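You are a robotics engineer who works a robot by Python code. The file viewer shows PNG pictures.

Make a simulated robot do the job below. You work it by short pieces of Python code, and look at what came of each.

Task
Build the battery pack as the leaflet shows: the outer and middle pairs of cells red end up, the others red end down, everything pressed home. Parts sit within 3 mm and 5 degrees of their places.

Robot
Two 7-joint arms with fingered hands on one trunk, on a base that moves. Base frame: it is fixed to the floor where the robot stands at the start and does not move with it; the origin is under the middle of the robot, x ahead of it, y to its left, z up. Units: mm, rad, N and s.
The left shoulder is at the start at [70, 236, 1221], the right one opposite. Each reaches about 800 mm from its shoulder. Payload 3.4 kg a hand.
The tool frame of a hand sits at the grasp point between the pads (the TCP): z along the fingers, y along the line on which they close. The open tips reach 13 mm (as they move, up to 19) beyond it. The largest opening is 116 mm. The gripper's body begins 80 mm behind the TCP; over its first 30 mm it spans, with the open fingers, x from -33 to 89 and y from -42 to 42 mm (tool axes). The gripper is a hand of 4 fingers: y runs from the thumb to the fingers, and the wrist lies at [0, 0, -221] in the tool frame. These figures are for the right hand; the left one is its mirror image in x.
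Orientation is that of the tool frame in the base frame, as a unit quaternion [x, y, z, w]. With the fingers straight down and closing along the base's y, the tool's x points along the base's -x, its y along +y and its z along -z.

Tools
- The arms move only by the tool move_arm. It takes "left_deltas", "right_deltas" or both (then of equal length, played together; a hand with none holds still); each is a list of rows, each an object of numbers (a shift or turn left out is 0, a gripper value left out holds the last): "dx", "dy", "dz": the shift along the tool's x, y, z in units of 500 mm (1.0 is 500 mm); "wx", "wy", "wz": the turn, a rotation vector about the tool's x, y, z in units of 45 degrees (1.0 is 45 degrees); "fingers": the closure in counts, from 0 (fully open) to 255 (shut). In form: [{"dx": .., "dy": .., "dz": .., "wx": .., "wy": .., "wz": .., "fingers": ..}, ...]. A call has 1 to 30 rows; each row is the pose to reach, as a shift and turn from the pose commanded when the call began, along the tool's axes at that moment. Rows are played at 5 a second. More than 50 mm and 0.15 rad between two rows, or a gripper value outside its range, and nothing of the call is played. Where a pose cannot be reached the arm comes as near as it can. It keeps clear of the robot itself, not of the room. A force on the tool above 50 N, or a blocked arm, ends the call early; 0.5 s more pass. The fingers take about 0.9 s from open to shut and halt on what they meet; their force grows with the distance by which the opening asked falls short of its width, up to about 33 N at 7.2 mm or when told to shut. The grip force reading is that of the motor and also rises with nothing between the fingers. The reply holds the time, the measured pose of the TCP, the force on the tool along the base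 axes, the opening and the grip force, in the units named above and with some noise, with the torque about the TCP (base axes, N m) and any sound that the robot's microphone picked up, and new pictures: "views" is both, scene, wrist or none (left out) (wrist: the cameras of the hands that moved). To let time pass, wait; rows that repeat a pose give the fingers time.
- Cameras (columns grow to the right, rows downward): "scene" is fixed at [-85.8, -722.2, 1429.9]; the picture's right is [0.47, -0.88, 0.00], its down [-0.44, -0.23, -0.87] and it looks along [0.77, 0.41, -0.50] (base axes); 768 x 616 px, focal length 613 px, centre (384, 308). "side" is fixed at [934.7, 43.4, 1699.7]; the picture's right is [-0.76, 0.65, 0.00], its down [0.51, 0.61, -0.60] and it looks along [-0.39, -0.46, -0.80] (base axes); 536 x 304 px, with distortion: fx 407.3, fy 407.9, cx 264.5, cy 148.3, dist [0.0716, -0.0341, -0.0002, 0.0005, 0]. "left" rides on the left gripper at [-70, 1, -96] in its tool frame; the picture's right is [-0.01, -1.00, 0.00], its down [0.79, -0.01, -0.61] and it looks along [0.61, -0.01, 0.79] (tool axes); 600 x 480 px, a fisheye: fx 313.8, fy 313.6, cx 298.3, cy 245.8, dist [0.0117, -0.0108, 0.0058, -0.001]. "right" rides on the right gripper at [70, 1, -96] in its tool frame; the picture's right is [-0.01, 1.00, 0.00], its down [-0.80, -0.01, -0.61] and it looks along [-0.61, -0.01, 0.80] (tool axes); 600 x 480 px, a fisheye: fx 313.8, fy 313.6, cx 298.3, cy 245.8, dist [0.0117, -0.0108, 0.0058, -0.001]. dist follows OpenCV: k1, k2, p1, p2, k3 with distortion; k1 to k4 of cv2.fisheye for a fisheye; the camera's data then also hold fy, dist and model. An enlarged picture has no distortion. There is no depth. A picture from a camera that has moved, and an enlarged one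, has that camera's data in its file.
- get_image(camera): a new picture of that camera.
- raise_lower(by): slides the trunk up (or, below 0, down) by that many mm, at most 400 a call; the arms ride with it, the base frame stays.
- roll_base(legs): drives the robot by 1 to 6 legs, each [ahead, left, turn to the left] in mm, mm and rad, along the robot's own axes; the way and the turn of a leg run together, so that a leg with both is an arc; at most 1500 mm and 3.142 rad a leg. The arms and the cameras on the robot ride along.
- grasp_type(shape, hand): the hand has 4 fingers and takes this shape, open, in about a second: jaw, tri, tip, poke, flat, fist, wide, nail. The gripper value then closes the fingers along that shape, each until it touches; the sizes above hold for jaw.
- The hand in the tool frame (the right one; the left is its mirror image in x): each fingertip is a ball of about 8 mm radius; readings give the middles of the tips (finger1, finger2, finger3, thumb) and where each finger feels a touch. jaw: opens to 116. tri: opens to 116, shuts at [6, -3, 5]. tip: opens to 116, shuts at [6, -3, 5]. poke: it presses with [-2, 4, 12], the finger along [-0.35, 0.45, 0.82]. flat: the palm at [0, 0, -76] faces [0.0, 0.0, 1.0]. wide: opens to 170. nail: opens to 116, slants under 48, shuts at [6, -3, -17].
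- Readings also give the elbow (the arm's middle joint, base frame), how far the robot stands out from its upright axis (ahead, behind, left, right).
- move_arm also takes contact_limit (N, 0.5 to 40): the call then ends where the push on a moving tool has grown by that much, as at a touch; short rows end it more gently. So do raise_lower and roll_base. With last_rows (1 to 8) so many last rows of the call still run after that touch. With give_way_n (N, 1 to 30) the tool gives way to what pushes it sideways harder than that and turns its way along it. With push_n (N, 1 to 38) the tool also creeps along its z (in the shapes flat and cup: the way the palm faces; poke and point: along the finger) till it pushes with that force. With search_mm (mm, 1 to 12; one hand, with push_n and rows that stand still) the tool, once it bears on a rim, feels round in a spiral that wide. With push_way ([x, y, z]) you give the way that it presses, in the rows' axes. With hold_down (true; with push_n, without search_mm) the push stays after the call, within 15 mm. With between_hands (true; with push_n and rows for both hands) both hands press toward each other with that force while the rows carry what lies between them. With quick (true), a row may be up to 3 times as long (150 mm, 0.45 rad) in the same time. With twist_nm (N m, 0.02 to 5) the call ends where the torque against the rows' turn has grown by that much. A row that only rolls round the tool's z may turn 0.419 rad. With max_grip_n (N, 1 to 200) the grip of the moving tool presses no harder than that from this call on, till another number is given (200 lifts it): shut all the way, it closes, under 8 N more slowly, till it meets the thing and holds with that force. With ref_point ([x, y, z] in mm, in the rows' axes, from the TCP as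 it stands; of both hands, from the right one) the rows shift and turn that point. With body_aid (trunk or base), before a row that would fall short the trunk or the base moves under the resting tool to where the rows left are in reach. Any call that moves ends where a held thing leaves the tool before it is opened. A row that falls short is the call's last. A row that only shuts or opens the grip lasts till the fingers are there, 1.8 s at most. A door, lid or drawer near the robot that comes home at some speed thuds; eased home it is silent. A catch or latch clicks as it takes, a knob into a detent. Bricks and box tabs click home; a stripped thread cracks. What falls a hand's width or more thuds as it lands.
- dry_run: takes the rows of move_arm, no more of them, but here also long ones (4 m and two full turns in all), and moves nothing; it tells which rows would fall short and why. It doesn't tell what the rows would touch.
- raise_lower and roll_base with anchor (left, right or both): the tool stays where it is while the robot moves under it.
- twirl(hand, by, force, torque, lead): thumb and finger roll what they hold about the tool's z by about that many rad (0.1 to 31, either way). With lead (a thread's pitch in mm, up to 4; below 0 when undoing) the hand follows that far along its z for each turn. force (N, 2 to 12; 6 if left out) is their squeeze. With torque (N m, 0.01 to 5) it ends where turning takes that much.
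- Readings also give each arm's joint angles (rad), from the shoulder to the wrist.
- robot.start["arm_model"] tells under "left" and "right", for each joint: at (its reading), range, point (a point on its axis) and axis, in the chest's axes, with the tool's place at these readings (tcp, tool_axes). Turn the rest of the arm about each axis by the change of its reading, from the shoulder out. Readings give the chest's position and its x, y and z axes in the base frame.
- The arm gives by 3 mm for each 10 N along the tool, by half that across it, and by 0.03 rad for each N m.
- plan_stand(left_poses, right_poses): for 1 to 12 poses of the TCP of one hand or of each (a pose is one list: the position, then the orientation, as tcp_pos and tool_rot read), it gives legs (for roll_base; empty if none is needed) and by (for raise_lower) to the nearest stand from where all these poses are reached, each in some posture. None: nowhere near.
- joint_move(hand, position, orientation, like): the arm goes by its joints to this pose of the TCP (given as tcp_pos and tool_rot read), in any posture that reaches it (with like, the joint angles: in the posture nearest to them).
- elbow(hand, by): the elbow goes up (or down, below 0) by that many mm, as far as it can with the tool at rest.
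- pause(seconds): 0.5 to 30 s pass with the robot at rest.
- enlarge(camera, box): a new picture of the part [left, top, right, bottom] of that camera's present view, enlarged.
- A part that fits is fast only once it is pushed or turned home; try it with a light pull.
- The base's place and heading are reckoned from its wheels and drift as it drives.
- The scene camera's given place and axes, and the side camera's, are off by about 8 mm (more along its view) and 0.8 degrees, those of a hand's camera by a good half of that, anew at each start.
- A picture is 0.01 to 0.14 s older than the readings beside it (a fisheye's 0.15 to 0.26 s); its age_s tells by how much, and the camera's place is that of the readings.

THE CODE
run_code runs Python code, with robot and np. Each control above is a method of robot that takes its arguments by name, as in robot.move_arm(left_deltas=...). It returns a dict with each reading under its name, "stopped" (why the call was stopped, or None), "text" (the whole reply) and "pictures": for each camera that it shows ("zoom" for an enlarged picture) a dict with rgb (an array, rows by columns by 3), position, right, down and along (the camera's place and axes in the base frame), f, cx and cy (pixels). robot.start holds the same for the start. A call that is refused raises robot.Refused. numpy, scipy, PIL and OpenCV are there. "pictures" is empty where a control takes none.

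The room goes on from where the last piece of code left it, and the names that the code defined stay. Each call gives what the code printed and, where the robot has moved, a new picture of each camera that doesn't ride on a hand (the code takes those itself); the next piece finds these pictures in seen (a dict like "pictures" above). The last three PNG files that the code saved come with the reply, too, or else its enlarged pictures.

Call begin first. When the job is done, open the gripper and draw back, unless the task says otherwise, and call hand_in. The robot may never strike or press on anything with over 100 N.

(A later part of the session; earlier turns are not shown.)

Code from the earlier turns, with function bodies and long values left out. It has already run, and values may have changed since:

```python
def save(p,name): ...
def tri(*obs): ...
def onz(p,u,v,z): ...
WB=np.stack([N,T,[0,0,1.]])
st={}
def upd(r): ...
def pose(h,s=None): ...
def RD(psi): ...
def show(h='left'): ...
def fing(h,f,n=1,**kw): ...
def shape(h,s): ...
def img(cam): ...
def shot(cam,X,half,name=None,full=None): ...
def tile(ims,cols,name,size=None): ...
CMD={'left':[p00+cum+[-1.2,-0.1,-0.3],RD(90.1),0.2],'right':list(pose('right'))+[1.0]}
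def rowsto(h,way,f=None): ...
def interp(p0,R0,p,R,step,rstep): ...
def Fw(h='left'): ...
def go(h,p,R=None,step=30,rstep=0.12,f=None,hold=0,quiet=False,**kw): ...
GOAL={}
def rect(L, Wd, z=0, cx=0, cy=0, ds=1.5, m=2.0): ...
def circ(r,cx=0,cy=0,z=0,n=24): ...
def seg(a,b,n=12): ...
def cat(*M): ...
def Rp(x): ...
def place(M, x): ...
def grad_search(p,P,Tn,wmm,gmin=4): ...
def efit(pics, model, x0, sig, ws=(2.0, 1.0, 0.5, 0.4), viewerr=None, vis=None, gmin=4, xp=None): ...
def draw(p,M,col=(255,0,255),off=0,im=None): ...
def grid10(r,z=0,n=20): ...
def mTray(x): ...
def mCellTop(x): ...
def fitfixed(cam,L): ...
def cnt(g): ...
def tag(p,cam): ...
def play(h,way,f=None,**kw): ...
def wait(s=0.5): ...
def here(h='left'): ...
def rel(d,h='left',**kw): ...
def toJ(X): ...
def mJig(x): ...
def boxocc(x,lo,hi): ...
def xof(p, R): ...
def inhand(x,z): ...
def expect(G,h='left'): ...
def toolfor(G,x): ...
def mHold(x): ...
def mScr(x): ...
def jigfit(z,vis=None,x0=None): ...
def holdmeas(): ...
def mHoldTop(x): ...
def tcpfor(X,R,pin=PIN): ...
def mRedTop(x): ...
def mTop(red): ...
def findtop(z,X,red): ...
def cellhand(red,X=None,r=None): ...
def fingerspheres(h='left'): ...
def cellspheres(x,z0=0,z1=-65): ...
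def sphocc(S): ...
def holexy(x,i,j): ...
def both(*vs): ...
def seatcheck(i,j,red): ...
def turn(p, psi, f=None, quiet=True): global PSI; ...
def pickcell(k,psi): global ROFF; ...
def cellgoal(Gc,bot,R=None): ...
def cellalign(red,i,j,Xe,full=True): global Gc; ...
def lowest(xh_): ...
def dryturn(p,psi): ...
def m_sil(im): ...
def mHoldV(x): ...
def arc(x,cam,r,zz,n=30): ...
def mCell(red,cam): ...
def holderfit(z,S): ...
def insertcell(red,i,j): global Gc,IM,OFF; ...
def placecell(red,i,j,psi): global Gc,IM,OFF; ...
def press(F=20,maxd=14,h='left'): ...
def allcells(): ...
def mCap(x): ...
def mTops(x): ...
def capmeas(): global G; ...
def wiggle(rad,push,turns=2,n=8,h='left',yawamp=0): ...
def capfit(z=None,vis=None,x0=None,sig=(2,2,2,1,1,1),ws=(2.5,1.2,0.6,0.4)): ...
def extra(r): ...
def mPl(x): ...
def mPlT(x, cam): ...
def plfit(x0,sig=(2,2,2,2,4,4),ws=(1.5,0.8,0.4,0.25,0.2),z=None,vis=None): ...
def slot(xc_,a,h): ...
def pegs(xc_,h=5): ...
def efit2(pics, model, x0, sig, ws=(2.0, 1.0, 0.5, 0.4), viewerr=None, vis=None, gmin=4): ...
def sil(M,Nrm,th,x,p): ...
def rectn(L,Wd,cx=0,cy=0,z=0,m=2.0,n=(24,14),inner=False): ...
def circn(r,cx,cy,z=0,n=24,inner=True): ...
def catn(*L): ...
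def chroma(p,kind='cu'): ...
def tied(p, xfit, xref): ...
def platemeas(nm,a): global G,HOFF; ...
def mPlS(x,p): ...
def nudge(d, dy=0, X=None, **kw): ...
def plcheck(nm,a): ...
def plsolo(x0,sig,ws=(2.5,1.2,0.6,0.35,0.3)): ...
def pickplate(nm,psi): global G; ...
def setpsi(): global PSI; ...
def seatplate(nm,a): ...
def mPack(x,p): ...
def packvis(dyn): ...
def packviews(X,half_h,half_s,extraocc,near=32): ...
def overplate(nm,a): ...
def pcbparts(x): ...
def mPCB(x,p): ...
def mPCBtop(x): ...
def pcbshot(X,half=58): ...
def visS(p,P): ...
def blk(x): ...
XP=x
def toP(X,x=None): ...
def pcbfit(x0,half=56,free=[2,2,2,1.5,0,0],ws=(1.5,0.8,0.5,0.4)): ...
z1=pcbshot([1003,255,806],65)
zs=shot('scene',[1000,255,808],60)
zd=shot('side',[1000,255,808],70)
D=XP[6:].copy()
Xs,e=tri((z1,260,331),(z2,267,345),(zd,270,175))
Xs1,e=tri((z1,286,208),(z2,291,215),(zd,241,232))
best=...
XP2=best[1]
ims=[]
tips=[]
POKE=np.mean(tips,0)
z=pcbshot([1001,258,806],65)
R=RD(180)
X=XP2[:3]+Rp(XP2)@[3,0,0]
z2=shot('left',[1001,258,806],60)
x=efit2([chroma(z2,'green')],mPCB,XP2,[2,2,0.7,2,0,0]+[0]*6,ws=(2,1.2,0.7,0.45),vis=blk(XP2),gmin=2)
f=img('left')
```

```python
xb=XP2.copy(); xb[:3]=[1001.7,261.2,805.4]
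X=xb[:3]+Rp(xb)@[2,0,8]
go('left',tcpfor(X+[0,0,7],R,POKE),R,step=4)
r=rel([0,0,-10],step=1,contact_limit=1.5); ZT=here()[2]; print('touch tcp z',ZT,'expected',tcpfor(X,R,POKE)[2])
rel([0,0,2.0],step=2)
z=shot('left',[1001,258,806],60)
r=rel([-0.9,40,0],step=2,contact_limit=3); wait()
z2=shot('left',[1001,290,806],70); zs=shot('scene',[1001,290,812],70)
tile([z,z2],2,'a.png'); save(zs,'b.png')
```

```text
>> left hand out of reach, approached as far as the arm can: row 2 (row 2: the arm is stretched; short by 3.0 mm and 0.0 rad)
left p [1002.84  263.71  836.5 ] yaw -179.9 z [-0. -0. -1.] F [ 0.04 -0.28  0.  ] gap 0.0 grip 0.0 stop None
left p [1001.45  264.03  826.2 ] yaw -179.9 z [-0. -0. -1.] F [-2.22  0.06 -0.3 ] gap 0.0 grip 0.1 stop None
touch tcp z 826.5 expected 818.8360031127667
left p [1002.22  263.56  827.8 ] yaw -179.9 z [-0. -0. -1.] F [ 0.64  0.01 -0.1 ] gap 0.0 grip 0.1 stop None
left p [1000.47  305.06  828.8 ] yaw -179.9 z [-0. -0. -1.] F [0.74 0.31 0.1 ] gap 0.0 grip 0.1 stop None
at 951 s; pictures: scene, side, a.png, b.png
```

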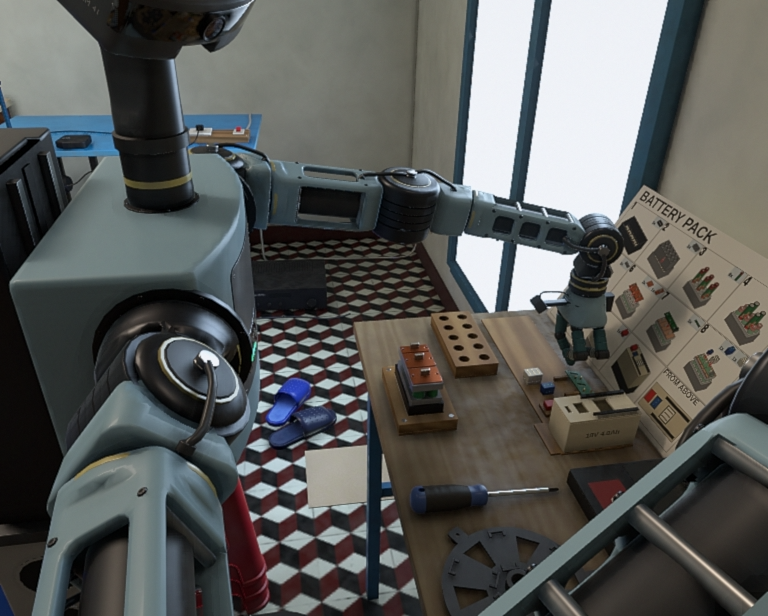

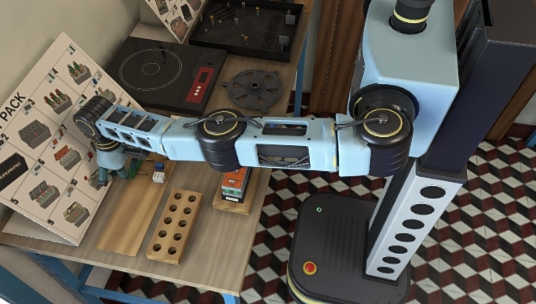

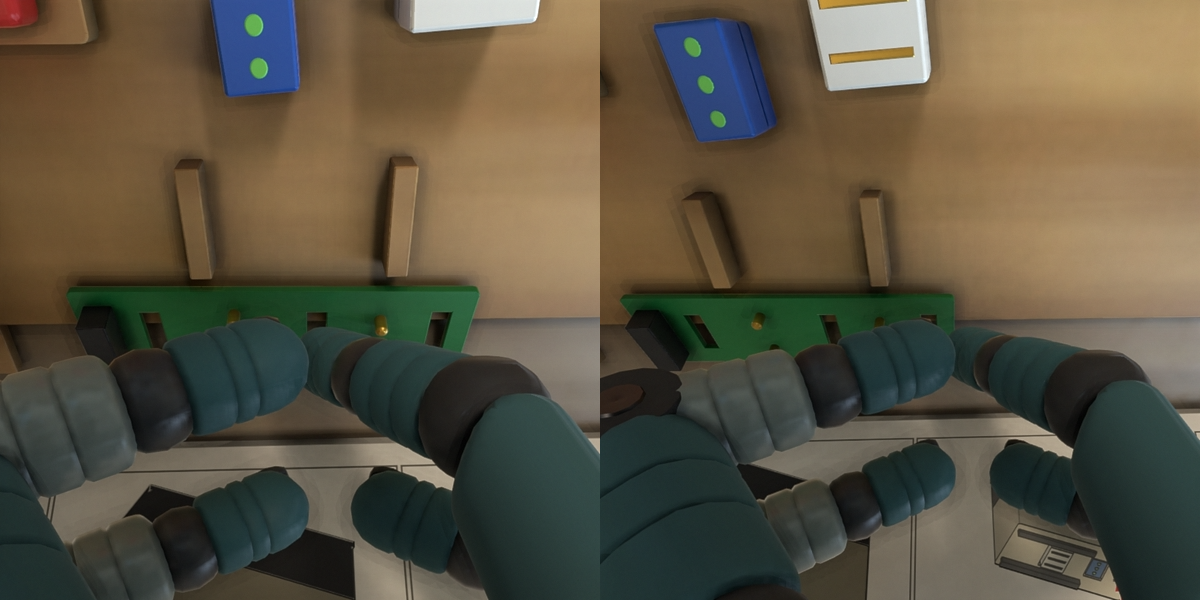

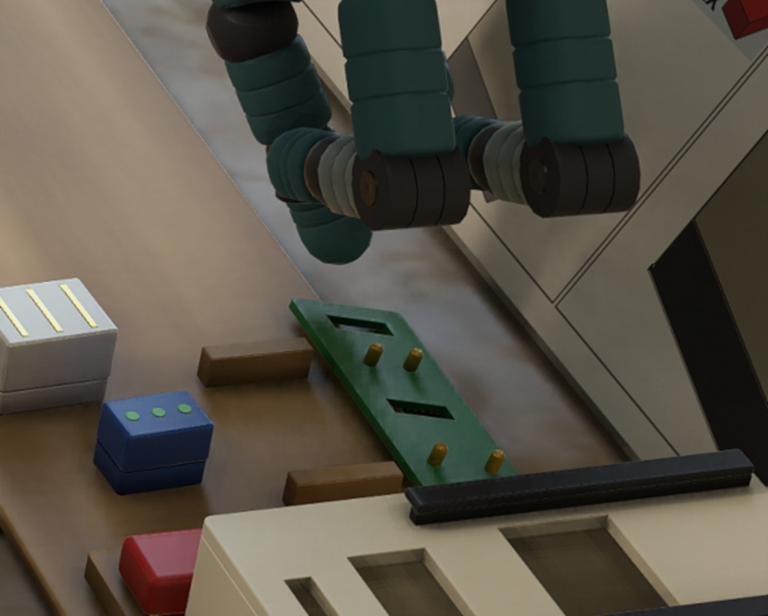

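```python
go('left',[930,290,960],step=15,quiet=True)
r=upd(robot.raise_lower(by=-60)); extra(r); wait(1.0)
for h in('left','right'):
    p,R_=pose(h); CMD[h]=[p,R_,0.6]
GOAL['left']=RD(180); show('left'); show('right'); print(WB@np.array(st['left_elbow']),WB@np.array(st['right_elbow']),st['chest position'])
R=RD(180); X=xb[:3]+Rp(xb)@[2,0,8]
go('left',tcpfor(X+[-20,0,50],R,POKE),R,step=15,quiet=True)
go('left',tcpfor(X+[0,0,20],R,POKE),R,step=8); wait()
z2=shot('left',[1001,258,806],60)
x=efit2([chroma(z2,'green')],mPCB,xb,[2,2,0.7,2,0,0]+[0]*6,ws=(2,1.2,0.7,0.45),vis=blk(XP2),gmin=2); print(x[:6],efit.q)
save({'rgb':draw(z2,mPCB(x,z2))},'a.png')
```

```text
left p [929.69 290.69 899.3 ] yaw -180.0 z [ 0.  0. -1.] F [0.16 0.38 0.2 ] gap 0.0 grip 0.1 stop None
right p [ 739.96 -355.4   996.8 ] yaw 0.6 z [-0.  0. -1.] F [ 0.32 -0.24  0.5 ] gap 116.1 grip 0.1 stop None
[ 667.68  454.76 1110.1 ] [ 468.64 -425.77 1096.6 ] [286.1, -239.5, 1087.5]
left p [1004.69  264.32  839.1 ] yaw 179.9 z [-0. -0. -1.] F [-0.13 -0.66 -0.1 ] gap 0.0 grip 0.1 stop None
[1001.59  261.2   805.29   90.74    0.58   15.42] ([161], 0.7)
at 960 s; pictures: scene, side, a.png
```

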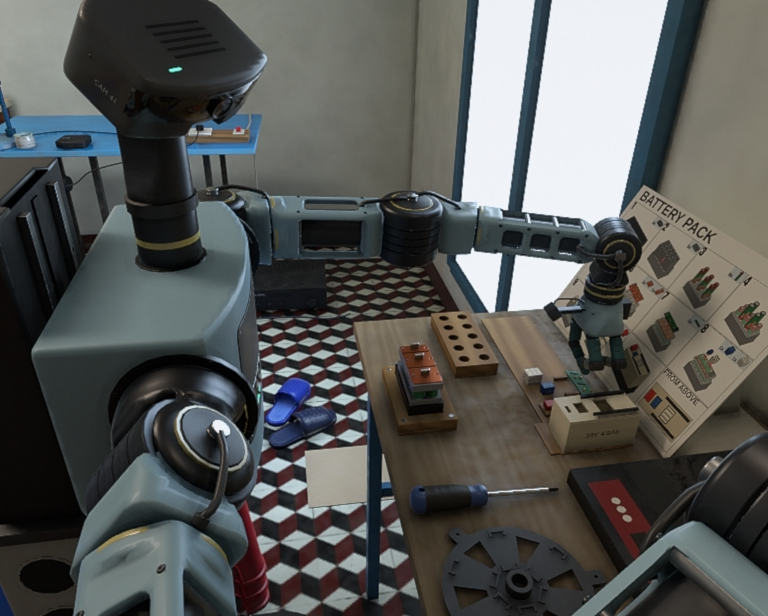

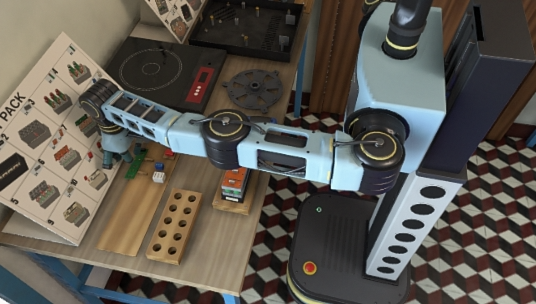

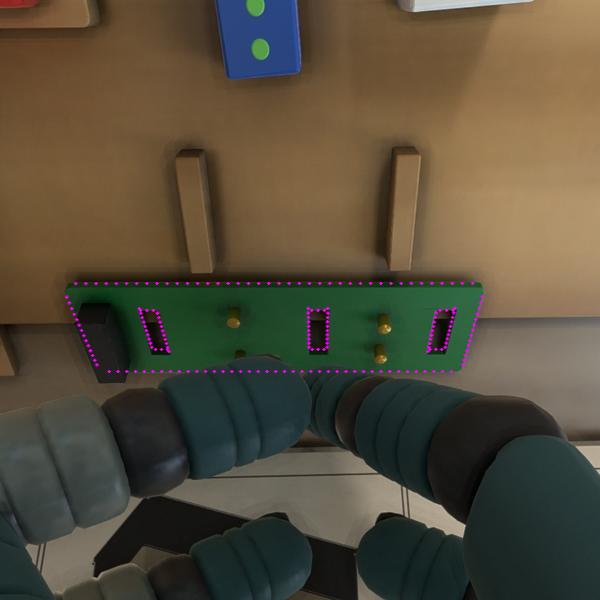

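```python
tp=tcpfor(X,R,POKE)
r=go('left',tp+[0,0,6],R,step=4); assert 'out of reach' not in r['text']
r=rel([0,0,-9],step=1,contact_limit=1.8); ZT=here()[2]; print('touch tcp z',ZT,'expected',tp[2])
assert r['stopped'] and abs(ZT-tp[2])<2.5
rel([0,0,1.8],step=2)
r=rel([-0.9,40,0],step=2,contact_limit=3.5); wait()
z2=shot('left',[1001,290,806],70); zs=shot('scene',[1001,290,812],70)
tile([z2,zs],2,'a.png')
```

```text
left p [1004.8   263.47  825.1 ] yaw 179.9 z [-0. -0. -1.] F [ 0.55  0.71 -0.4 ] gap 0.0 grip 0.1 stop None
   >> stopped in row 6 (left hand): the force on the tool changed by as much as was asked; the commanded pose now lies on the row's line, as far along as th
left p [1005.62  263.73  821.6 ] yaw -180.0 z [-0. -0. -1.] F [-0.1  0.2  0.2] gap 0.0 grip 0.0 stop stopped in row 6 (left hand): the force on the tool changed by as much as was asked; the commanded pose now lies on the row's line, as far along as the tool got
touch tcp z 821.6 expected 818.8360031127667
Traceback (most recent call last):
  File "code98", line 4, in <module>
    assert r['stopped'] and abs(ZT-tp[2])<2.5
           ^^^^^^^^^^^^^^^^^^^^^^^^^^^^^^^^^^
AssertionError
at 964 s; pictures: scene, side
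```

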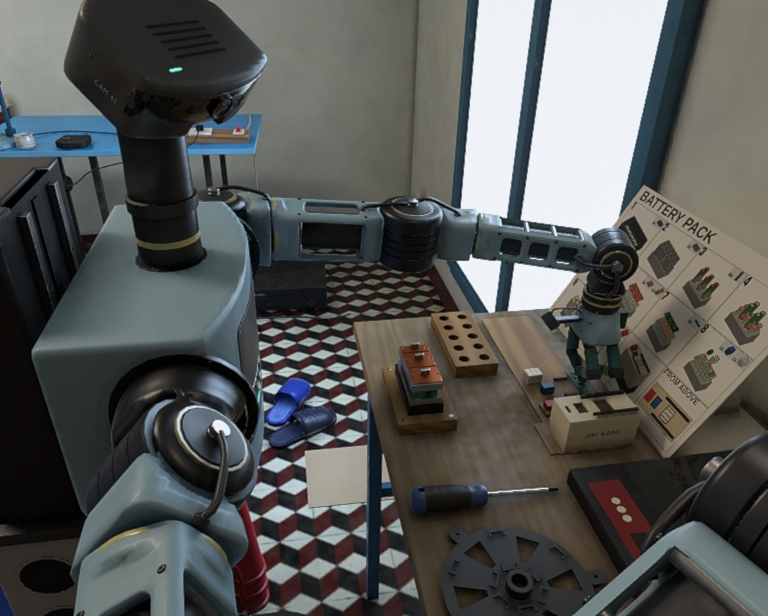

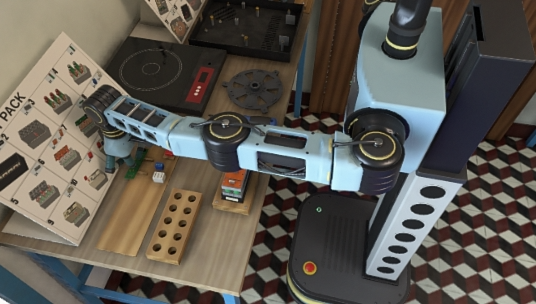

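```python
wait(1.0); print(st.get('left_touch'),st['left_fingertips'],st.get('left_mean force'))
z2=shot('left',[1001,265,806],45); zs=shot('scene',[1001,265,812],35); zd=shot('side',[1001,265,812],50)
tile([z2,zs],2,'a.png'); save(zd,'b.png')
```

```text
[[-18.7, 4.3, 4.6], None, None, [-23.2, -12.3, 11.4]] [[-19.0, 12.9, -21.1], [19.8, 11.6, -20.8], [19.3, -11.7, -21.2], [-0.5, 1.1, 5.4]] [0.07, -0.16, 0.03]
at 965 s; pictures: scene, side, a.png, b.png
```

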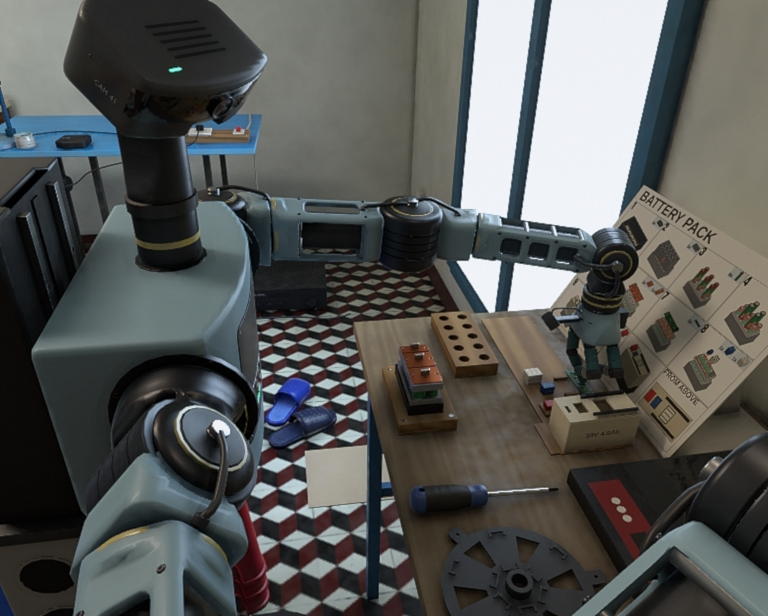

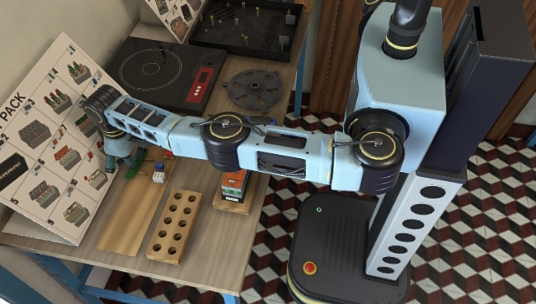

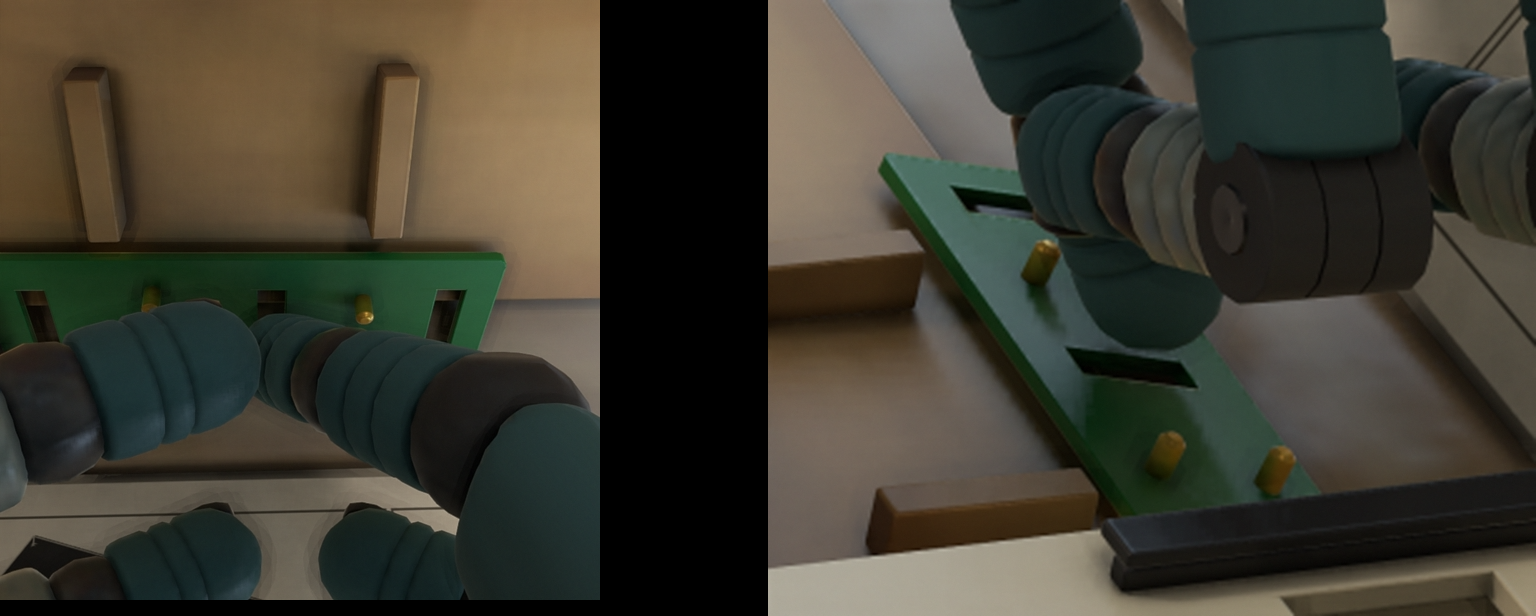

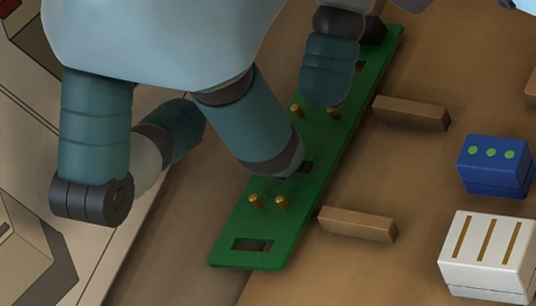

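```python
st.pop('left_touch',None)
r=rel([-0.8,35,0],step=2,contact_limit=4); wait()
z2=shot('left',[1001,285,806],70); zs=shot('scene',[1001,290,812],60)
tile([z2,zs],2,'a.png')
```

```text
left p [1004.9   299.66  822.4 ] yaw -180.0 z [-0. -0. -1.] F [-0.15 -1.02  1.7 ] gap 0.0 grip 0.1 stop None
at 969 s; pictures: scene, side, a.png
```

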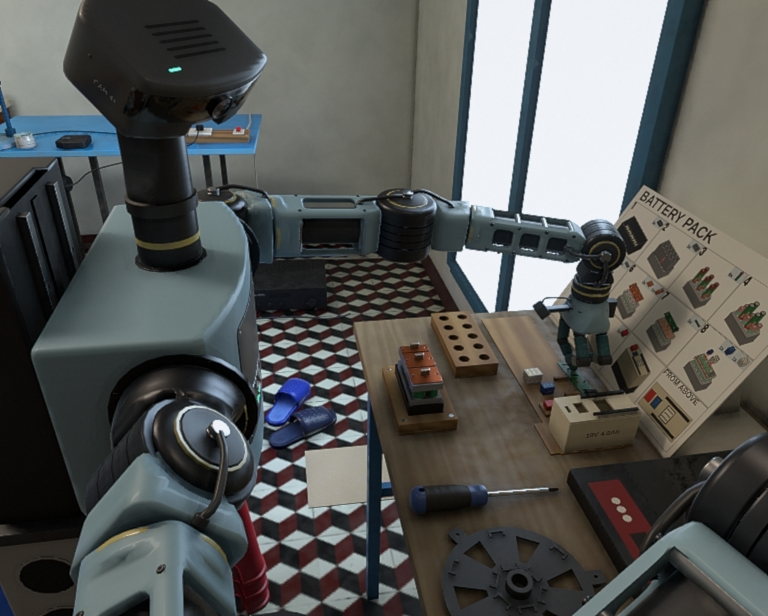

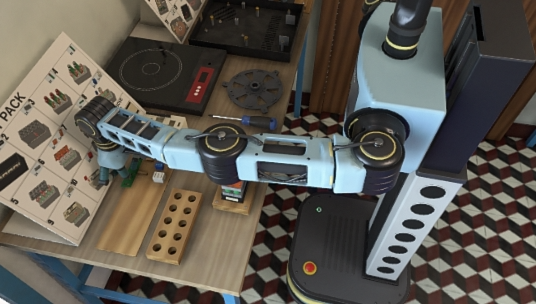

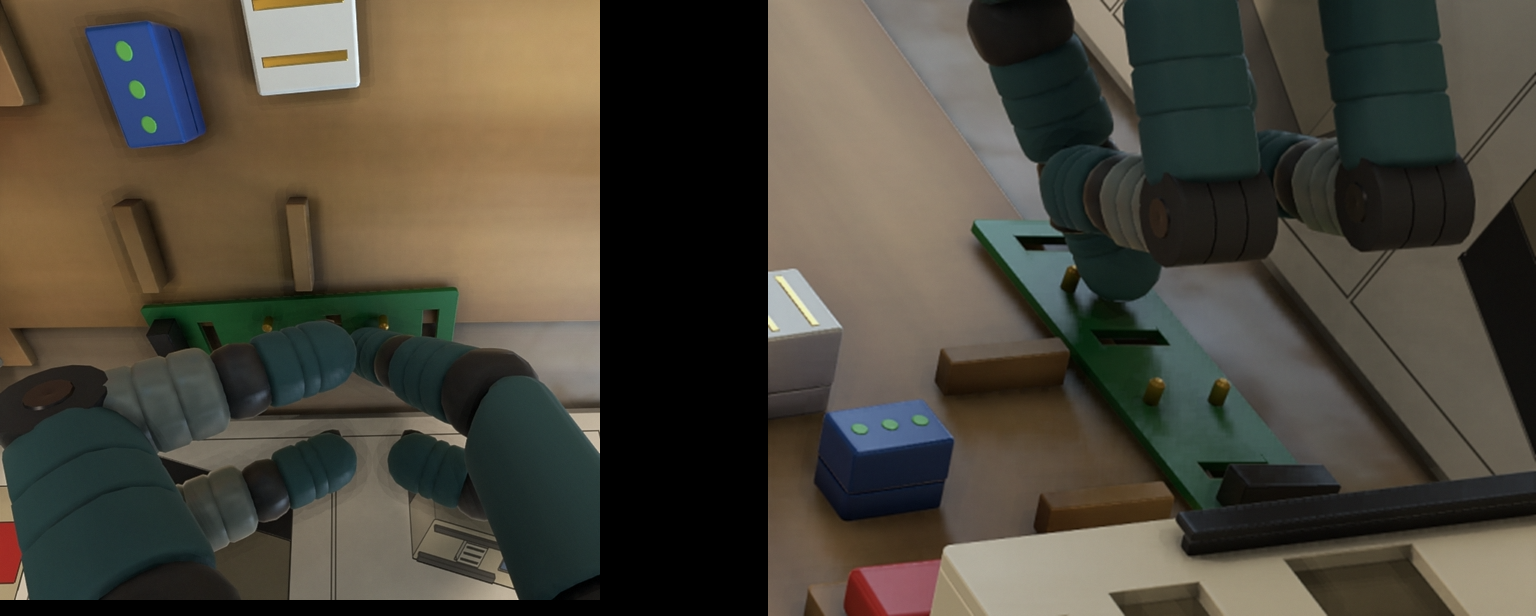

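```python
r=rel([0,28,0],step=2,contact_limit=4); wait()
za=shot('scene',[1001,320,812],70)
if not r['stopped']:
    r=rel([-0.5,25,0],step=2,contact_limit=4); wait()
z2=shot('left',[1001,335,806],70); zs=shot('scene',[1001,330,812],70)
tile([za,zs],2,'a.png'); save(z2,'b.png')
```

```text
left p [1004.04  326.36  821.6 ] yaw -180.0 z [-0. -0. -1.] F [-0.92 -1.69  2.1 ] gap 0.0 grip 0.1 stop None
left p [1003.19  353.07  822.3 ] yaw -180.0 z [-0. -0. -1.] F [ 0.48 -0.36  1.5 ] gap 0.0 grip 0.1 stop None
at 977 s; pictures: scene, side, a.png, b.png
```

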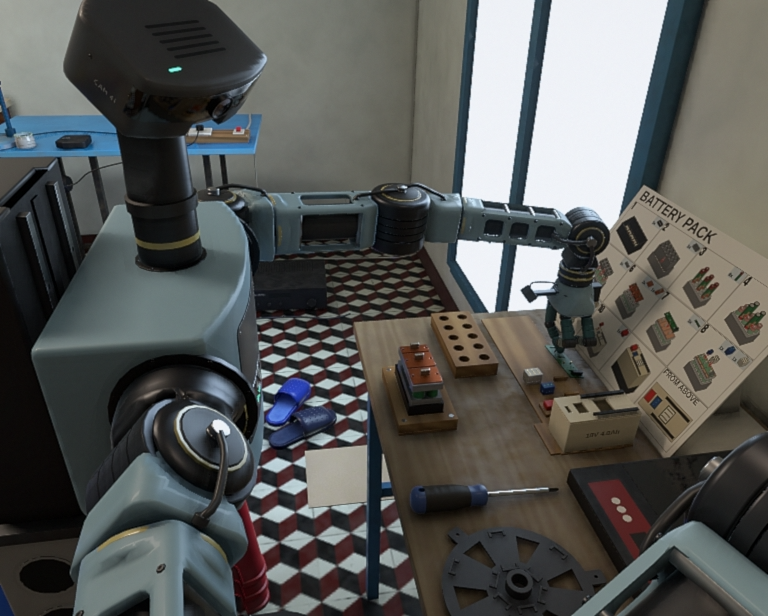

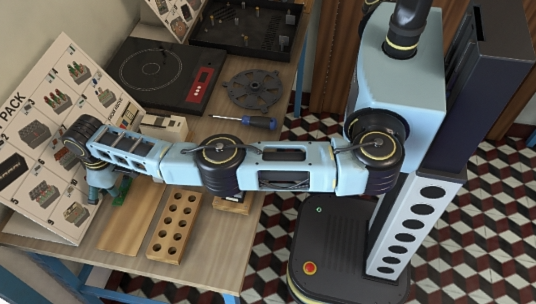

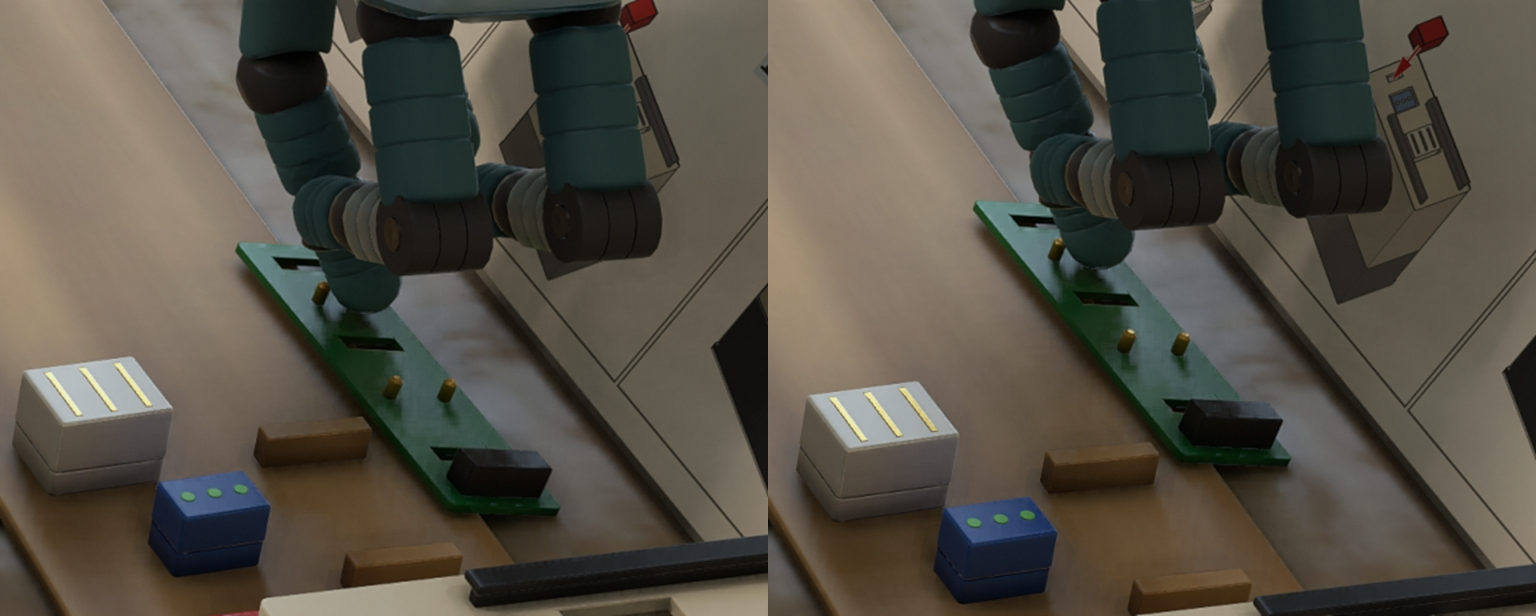

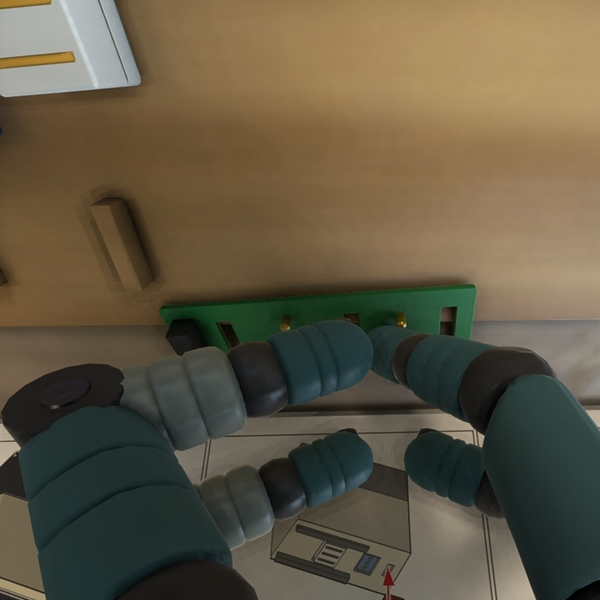

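```python
def pull(L,a):
    r=rel([-L*np.sin(np.radians(a)),L*np.cos(np.radians(a)),0],step=2,contact_limit=5); wait(); return r
r=pull(20,25); za=shot('scene',[990,345,812],70)
if not r['stopped']: r=pull(22,45)
z2=shot('left',here()+[0,-15,-16],70); zs=shot('scene',[985,355,812],70)
tile([za,zs],2,'a.png'); save(z2,'b.png')
```

```text
left p [994.57 370.11 822.2 ] yaw -180.0 z [ 0. -0. -1.] F [-0.03  0.78  2.7 ] gap 0.0 grip 0.0 stop None
left p [977.9  387.01 821.1 ] yaw -180.0 z [ 0. -0. -1.] F [-0.66 -0.37  3.  ] gap 0.0 grip 0.0 stop None
at 984 s; pictures: scene, side, a.png, b.png
```

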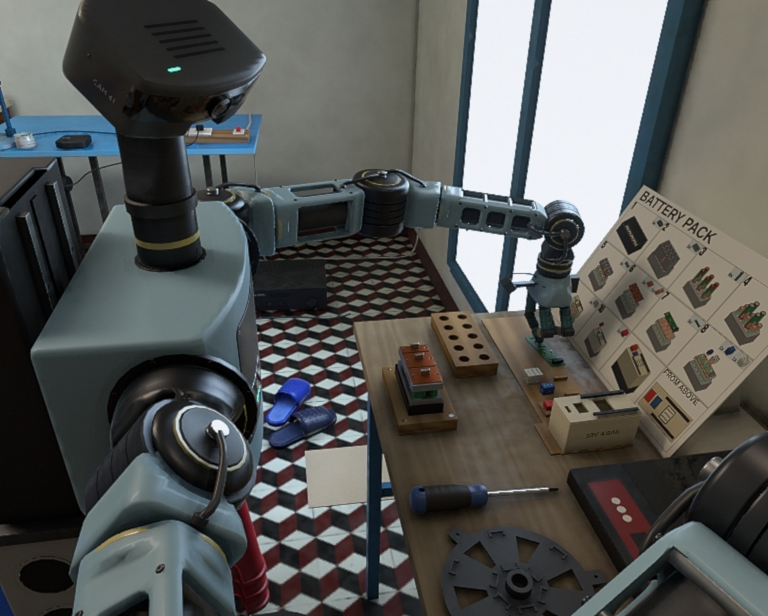

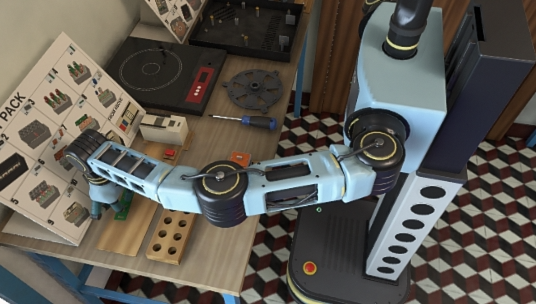

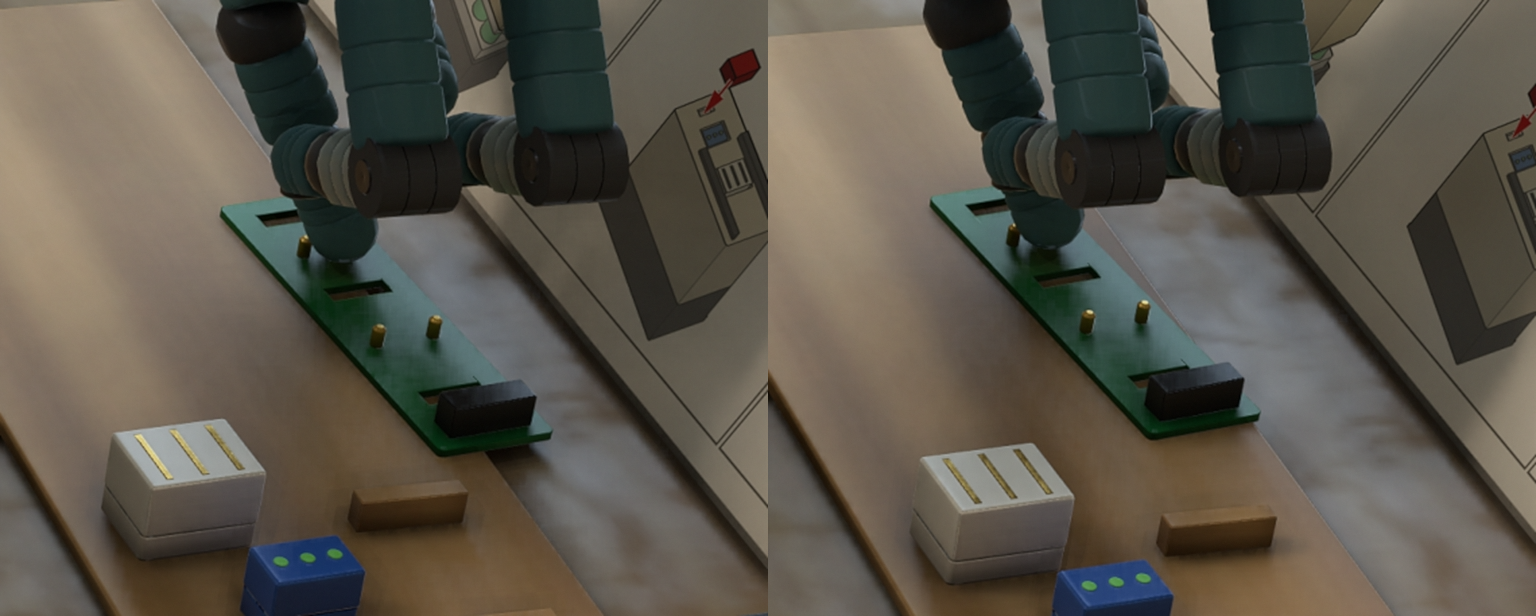

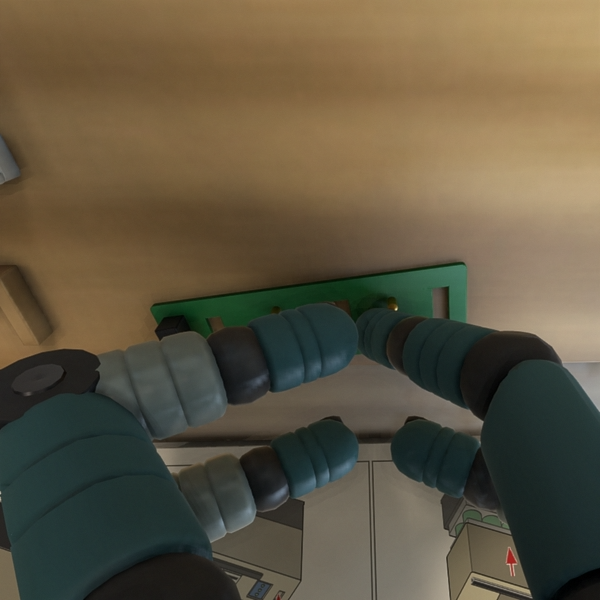

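```python
r=pull(20,75)
rel([0,0,30],step=4,quiet=True); pe=here().copy()
go('left',[935,365,890],step=15,quiet=True)
shape('left','jaw'); fing('left',cnt(80)); wait()
za=pcbshot([962,368,805],70)
turn([955,355,875],100); wait(); zb=pcbshot([962,368,805],70); fb=img('left')
tile([za,zb],2,'a.png'); save(fb,'b.png'); print(pe)
```

```text
left p [959.21 391.86 822.8 ] yaw 179.9 z [ 0. -0. -1.] F [-0.22 -0.46  2.4 ] gap 0.0 grip 0.1 stop None
[960.23 391.3  851.8 ]
at 997 s; pictures: scene, side, a.png, b.png
```

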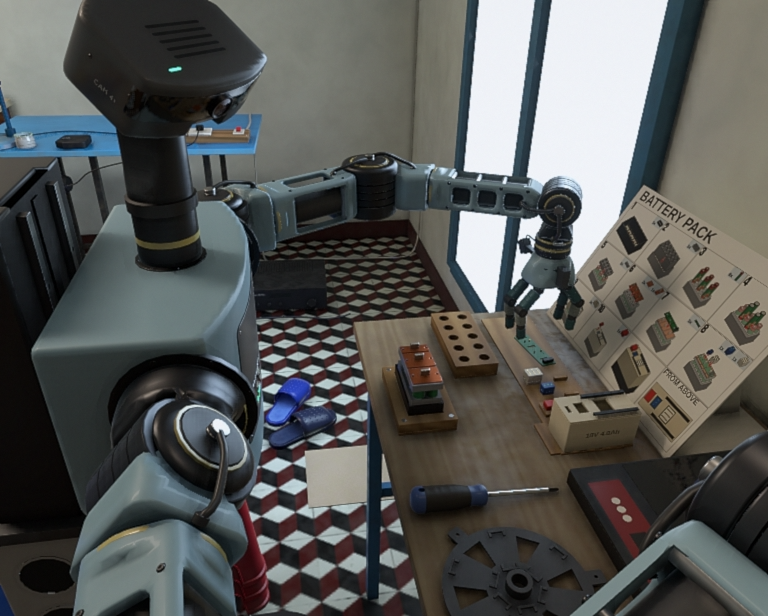

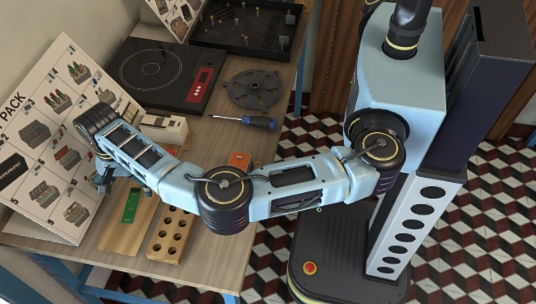

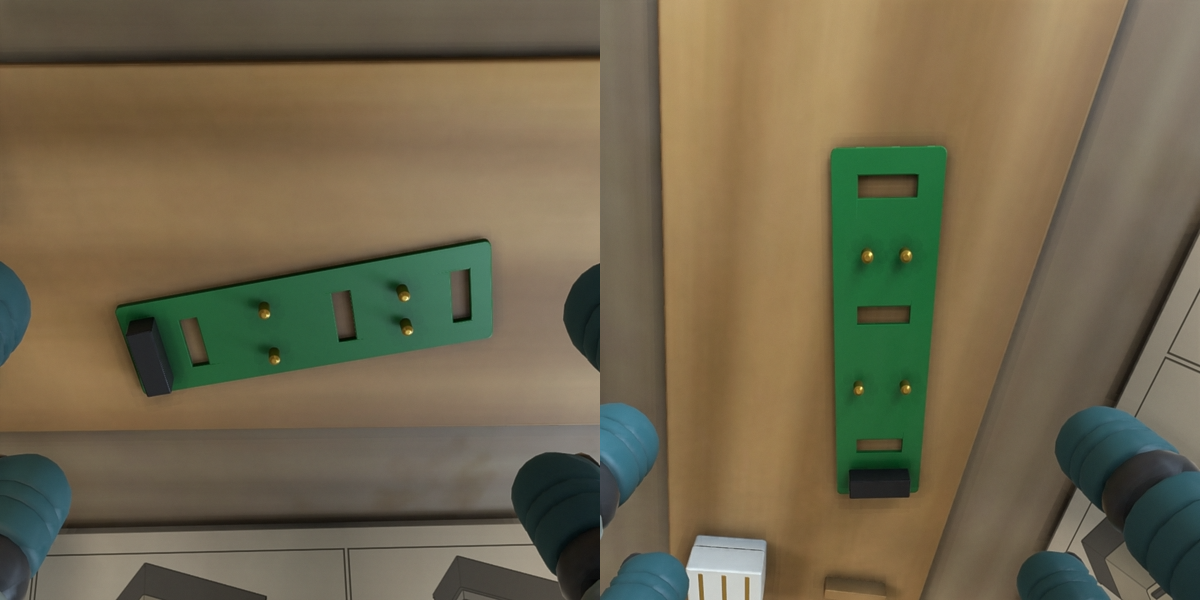

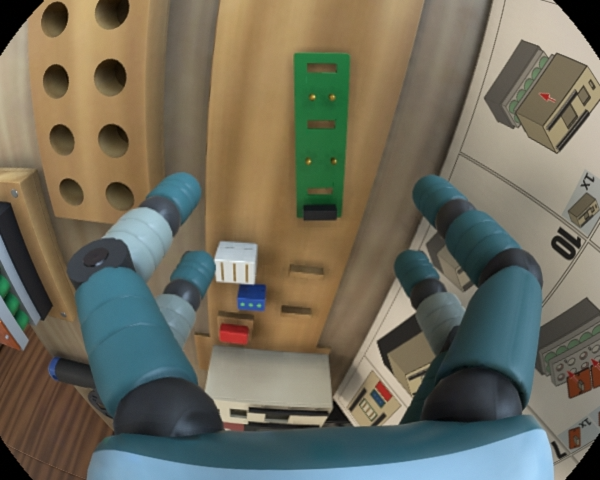

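```python
c=onz(za,345,316,805.8); c1=onz(za,461,296,805.8); c3=onz(za,195,341,805.8); yw=np.degrees(np.arctan2(*(c1-c3)[1::-1]))
x0=np.r_[c,yw,0,0,D]; print(x0[:4])
for p in(za,zb):
    x=efit2([chroma(p,'green')],mPCB,x0,[2,2,2,2,0,0]+[0]*6,ws=(3,2,1.2,0.7,0.45),vis=both(visS,blk(x0)),gmin=2); print(x[:4],efit.q)
XB=x.copy()
print('edge',onz(zb,526,2,804),onz(zb,326,595,804))
shape('left','nail'); fing('left',cnt(37),max_grip_n=200); print(st['left_finger_gap'],st['left_fingertips'])
R=RD(XB[3]); X=XB[:3]+Rp(XB)@[-10,0,-1.6]; NAIL=np.array([0,0.0,-6.5])
go('left',tcpfor(X+[0,0,30],R,NAIL),R,step=10,quiet=True); go('left',tcpfor(X+[0,0,12],R,NAIL),R,step=4); setpsi(); wait()
def fingerspheres(h='left'):
    p,R=CMD[h][:2]; S=[]
    for tp in st[h+'_fingertips']:
        tp=np.array(tp); s=np.sign(tp[1]); b=np.array([tp[0],30*s,-76.]); d=tp-b; D_=min(np.linalg.norm(d),91); u=d/np.linalg.norm(d)
        a=(51**2-40.4**2+D_*D_)/(2*D_); hh=np.sqrt(max(0,51**2-a*a)); nrm=np.array([0,u[2],-u[1]*s])*np.array([1,s,1])
        k=b+a*u+hh*nrm
        for t in np.linspace(0,1,7): S.append((p+R@(tp+(k-tp)*t),10.0+t))
        for t in np.linspace(0.15,1,6): S.append((p+R@(k+(b-k)*t),12.5))
    return S
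x,z=pcbfit(XB); print(x[:4],efit.q,'nail centre in PCB frame',toP(z['pt']+z['Rt']@NAIL,x))
zs=shot('scene',x[:3]+[0,0,15],75)
tile([draw(z,mPCB(x,z)),zs],2,'a.png')
```

```text
[959.42 380.92 805.8  101.08]
[959.08 380.49 806.76 101.42] ([170], 0.62)
[959.37 381.01 806.21 101.31] ([172], 0.82)
edge [995.49 451.5  804.  ] [1001.    279.63  804.  ]
36.2 [[-18.8, 24.5, -16.4], [19.0, 24.8, -15.9], [18.7, -24.8, -16.8], [-18.8, -25.0, -17.7]]
left p [962.7  371.57 810.3 ] yaw 101.0 z [-0. -0. -1.] F [-0.74 -0.31  0.1 ] gap 36.8 grip 0.0 stop None
[958.98 380.94 804.57 101.28] ([172], 0.75) nail centre in PCB frame [-9.98 -0.41 12.04]
at 1004 s; pictures: scene, side, a.png
```

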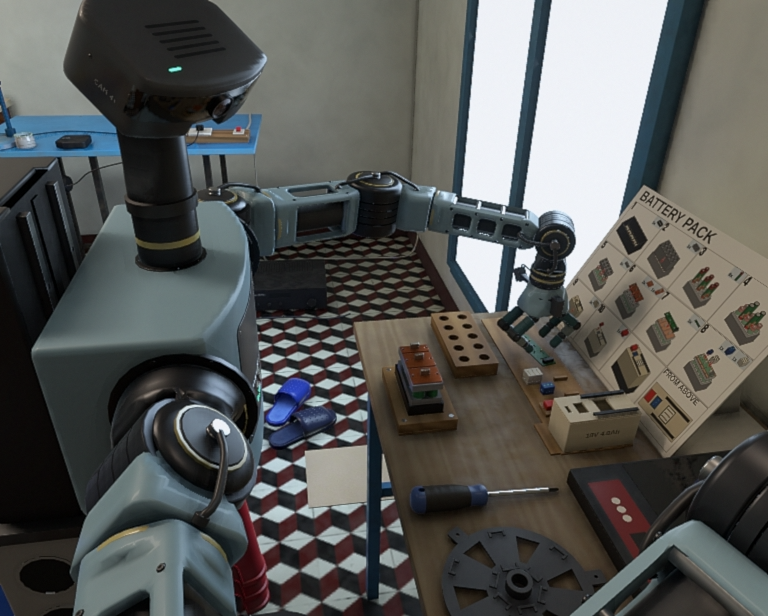

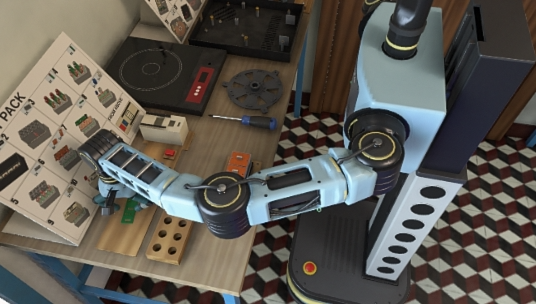

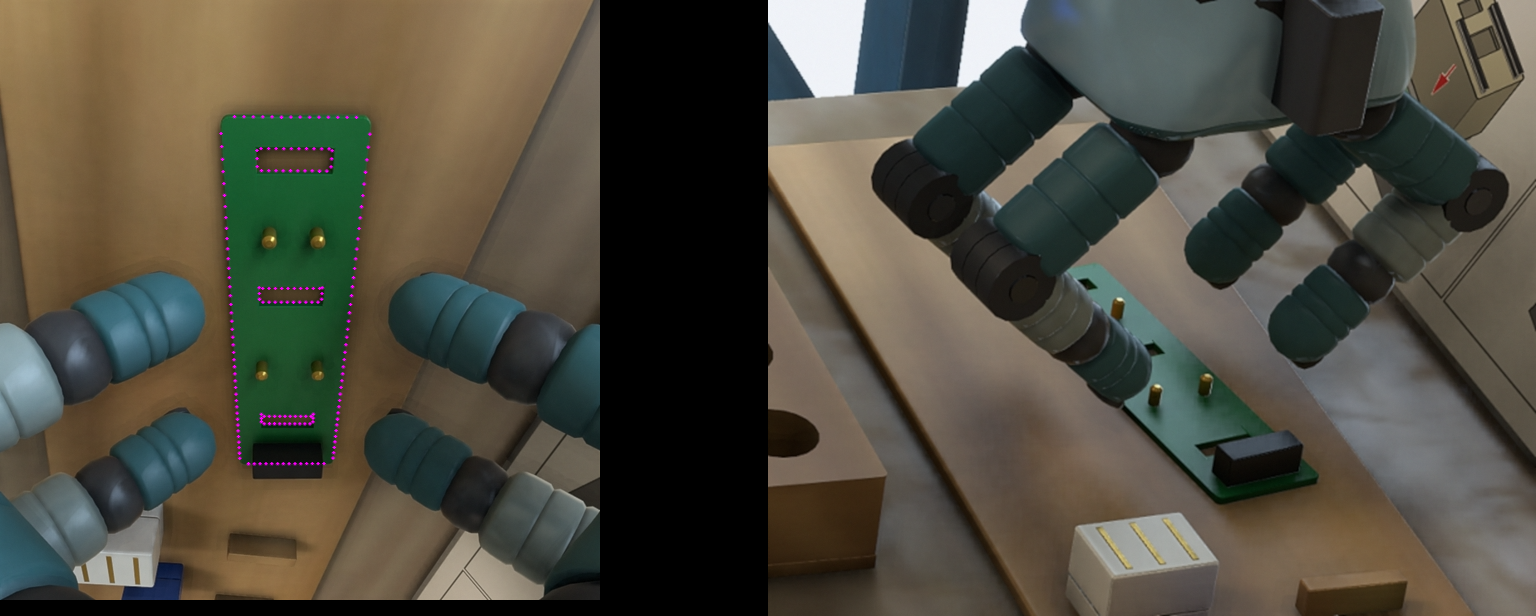

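```python
rel([-0.4,0,-9],step=3)
p,R=CMD['left'][:2]
r=play('left',[(p,R)]*10,push_n=3); show(); print(st['left_fingertips'])
p,R=CMD['left'][:2]
r=play('left',[(p,R)]*6,f=255,push_n=3,max_grip_n=5); show(); print(st['left_fingertips'],r.get('left_touch'))
x,z=pcbfit(x,free=[2,2,2,1.5,2,2]); print(x[:6],efit.q,'nail centre in PCB frame',toP(z['pt']+z['Rt']@NAIL,x))
zs=shot('scene',x[:3]+[0,-10,5],50)
tile([draw(z,mPCB(x,z)),zs],2,'a.png')
```

```text
left p [962.07 370.91 801.1 ] yaw 101.0 z [-0. -0. -1.] F [-0.44 -0.42 -0.2 ] gap 36.8 grip 0.1 stop None
left p [961.15 370.86 796.8 ] yaw 101.0 z [-0. -0. -1.] F [-0.8   0.11  2.5 ] gap 36.2 grip 0.2 stop None
[[-18.9, 25.3, -16.5], [19.5, 26.1, -17.5], [18.7, -24.8, -16.8], [-19.0, -24.7, -17.6]]
left p [960.53 370.71 795.9 ] yaw 101.0 z [-0. -0. -1.] F [0.84 0.11 2.2 ] gap 16.2 grip 5.0 stop None
[[-18.5, 17.0, -16.5], [18.8, 16.8, -17.4], [18.3, -16.1, -17.2], [-18.2, -15.5, -17.1]] [[-21.5, 14.9, -9.2], [15.8, 14.3, -9.1], [21.6, -14.6, -9.3], [-17.4, -13.1, -8.9]]
[958.29 380.73 802.91 101.62   0.    -0.89] ([118], 0.64) nail centre in PCB frame [-9.84 -0.66 -1.21]
at 1010 s; pictures: scene, side, a.png
```

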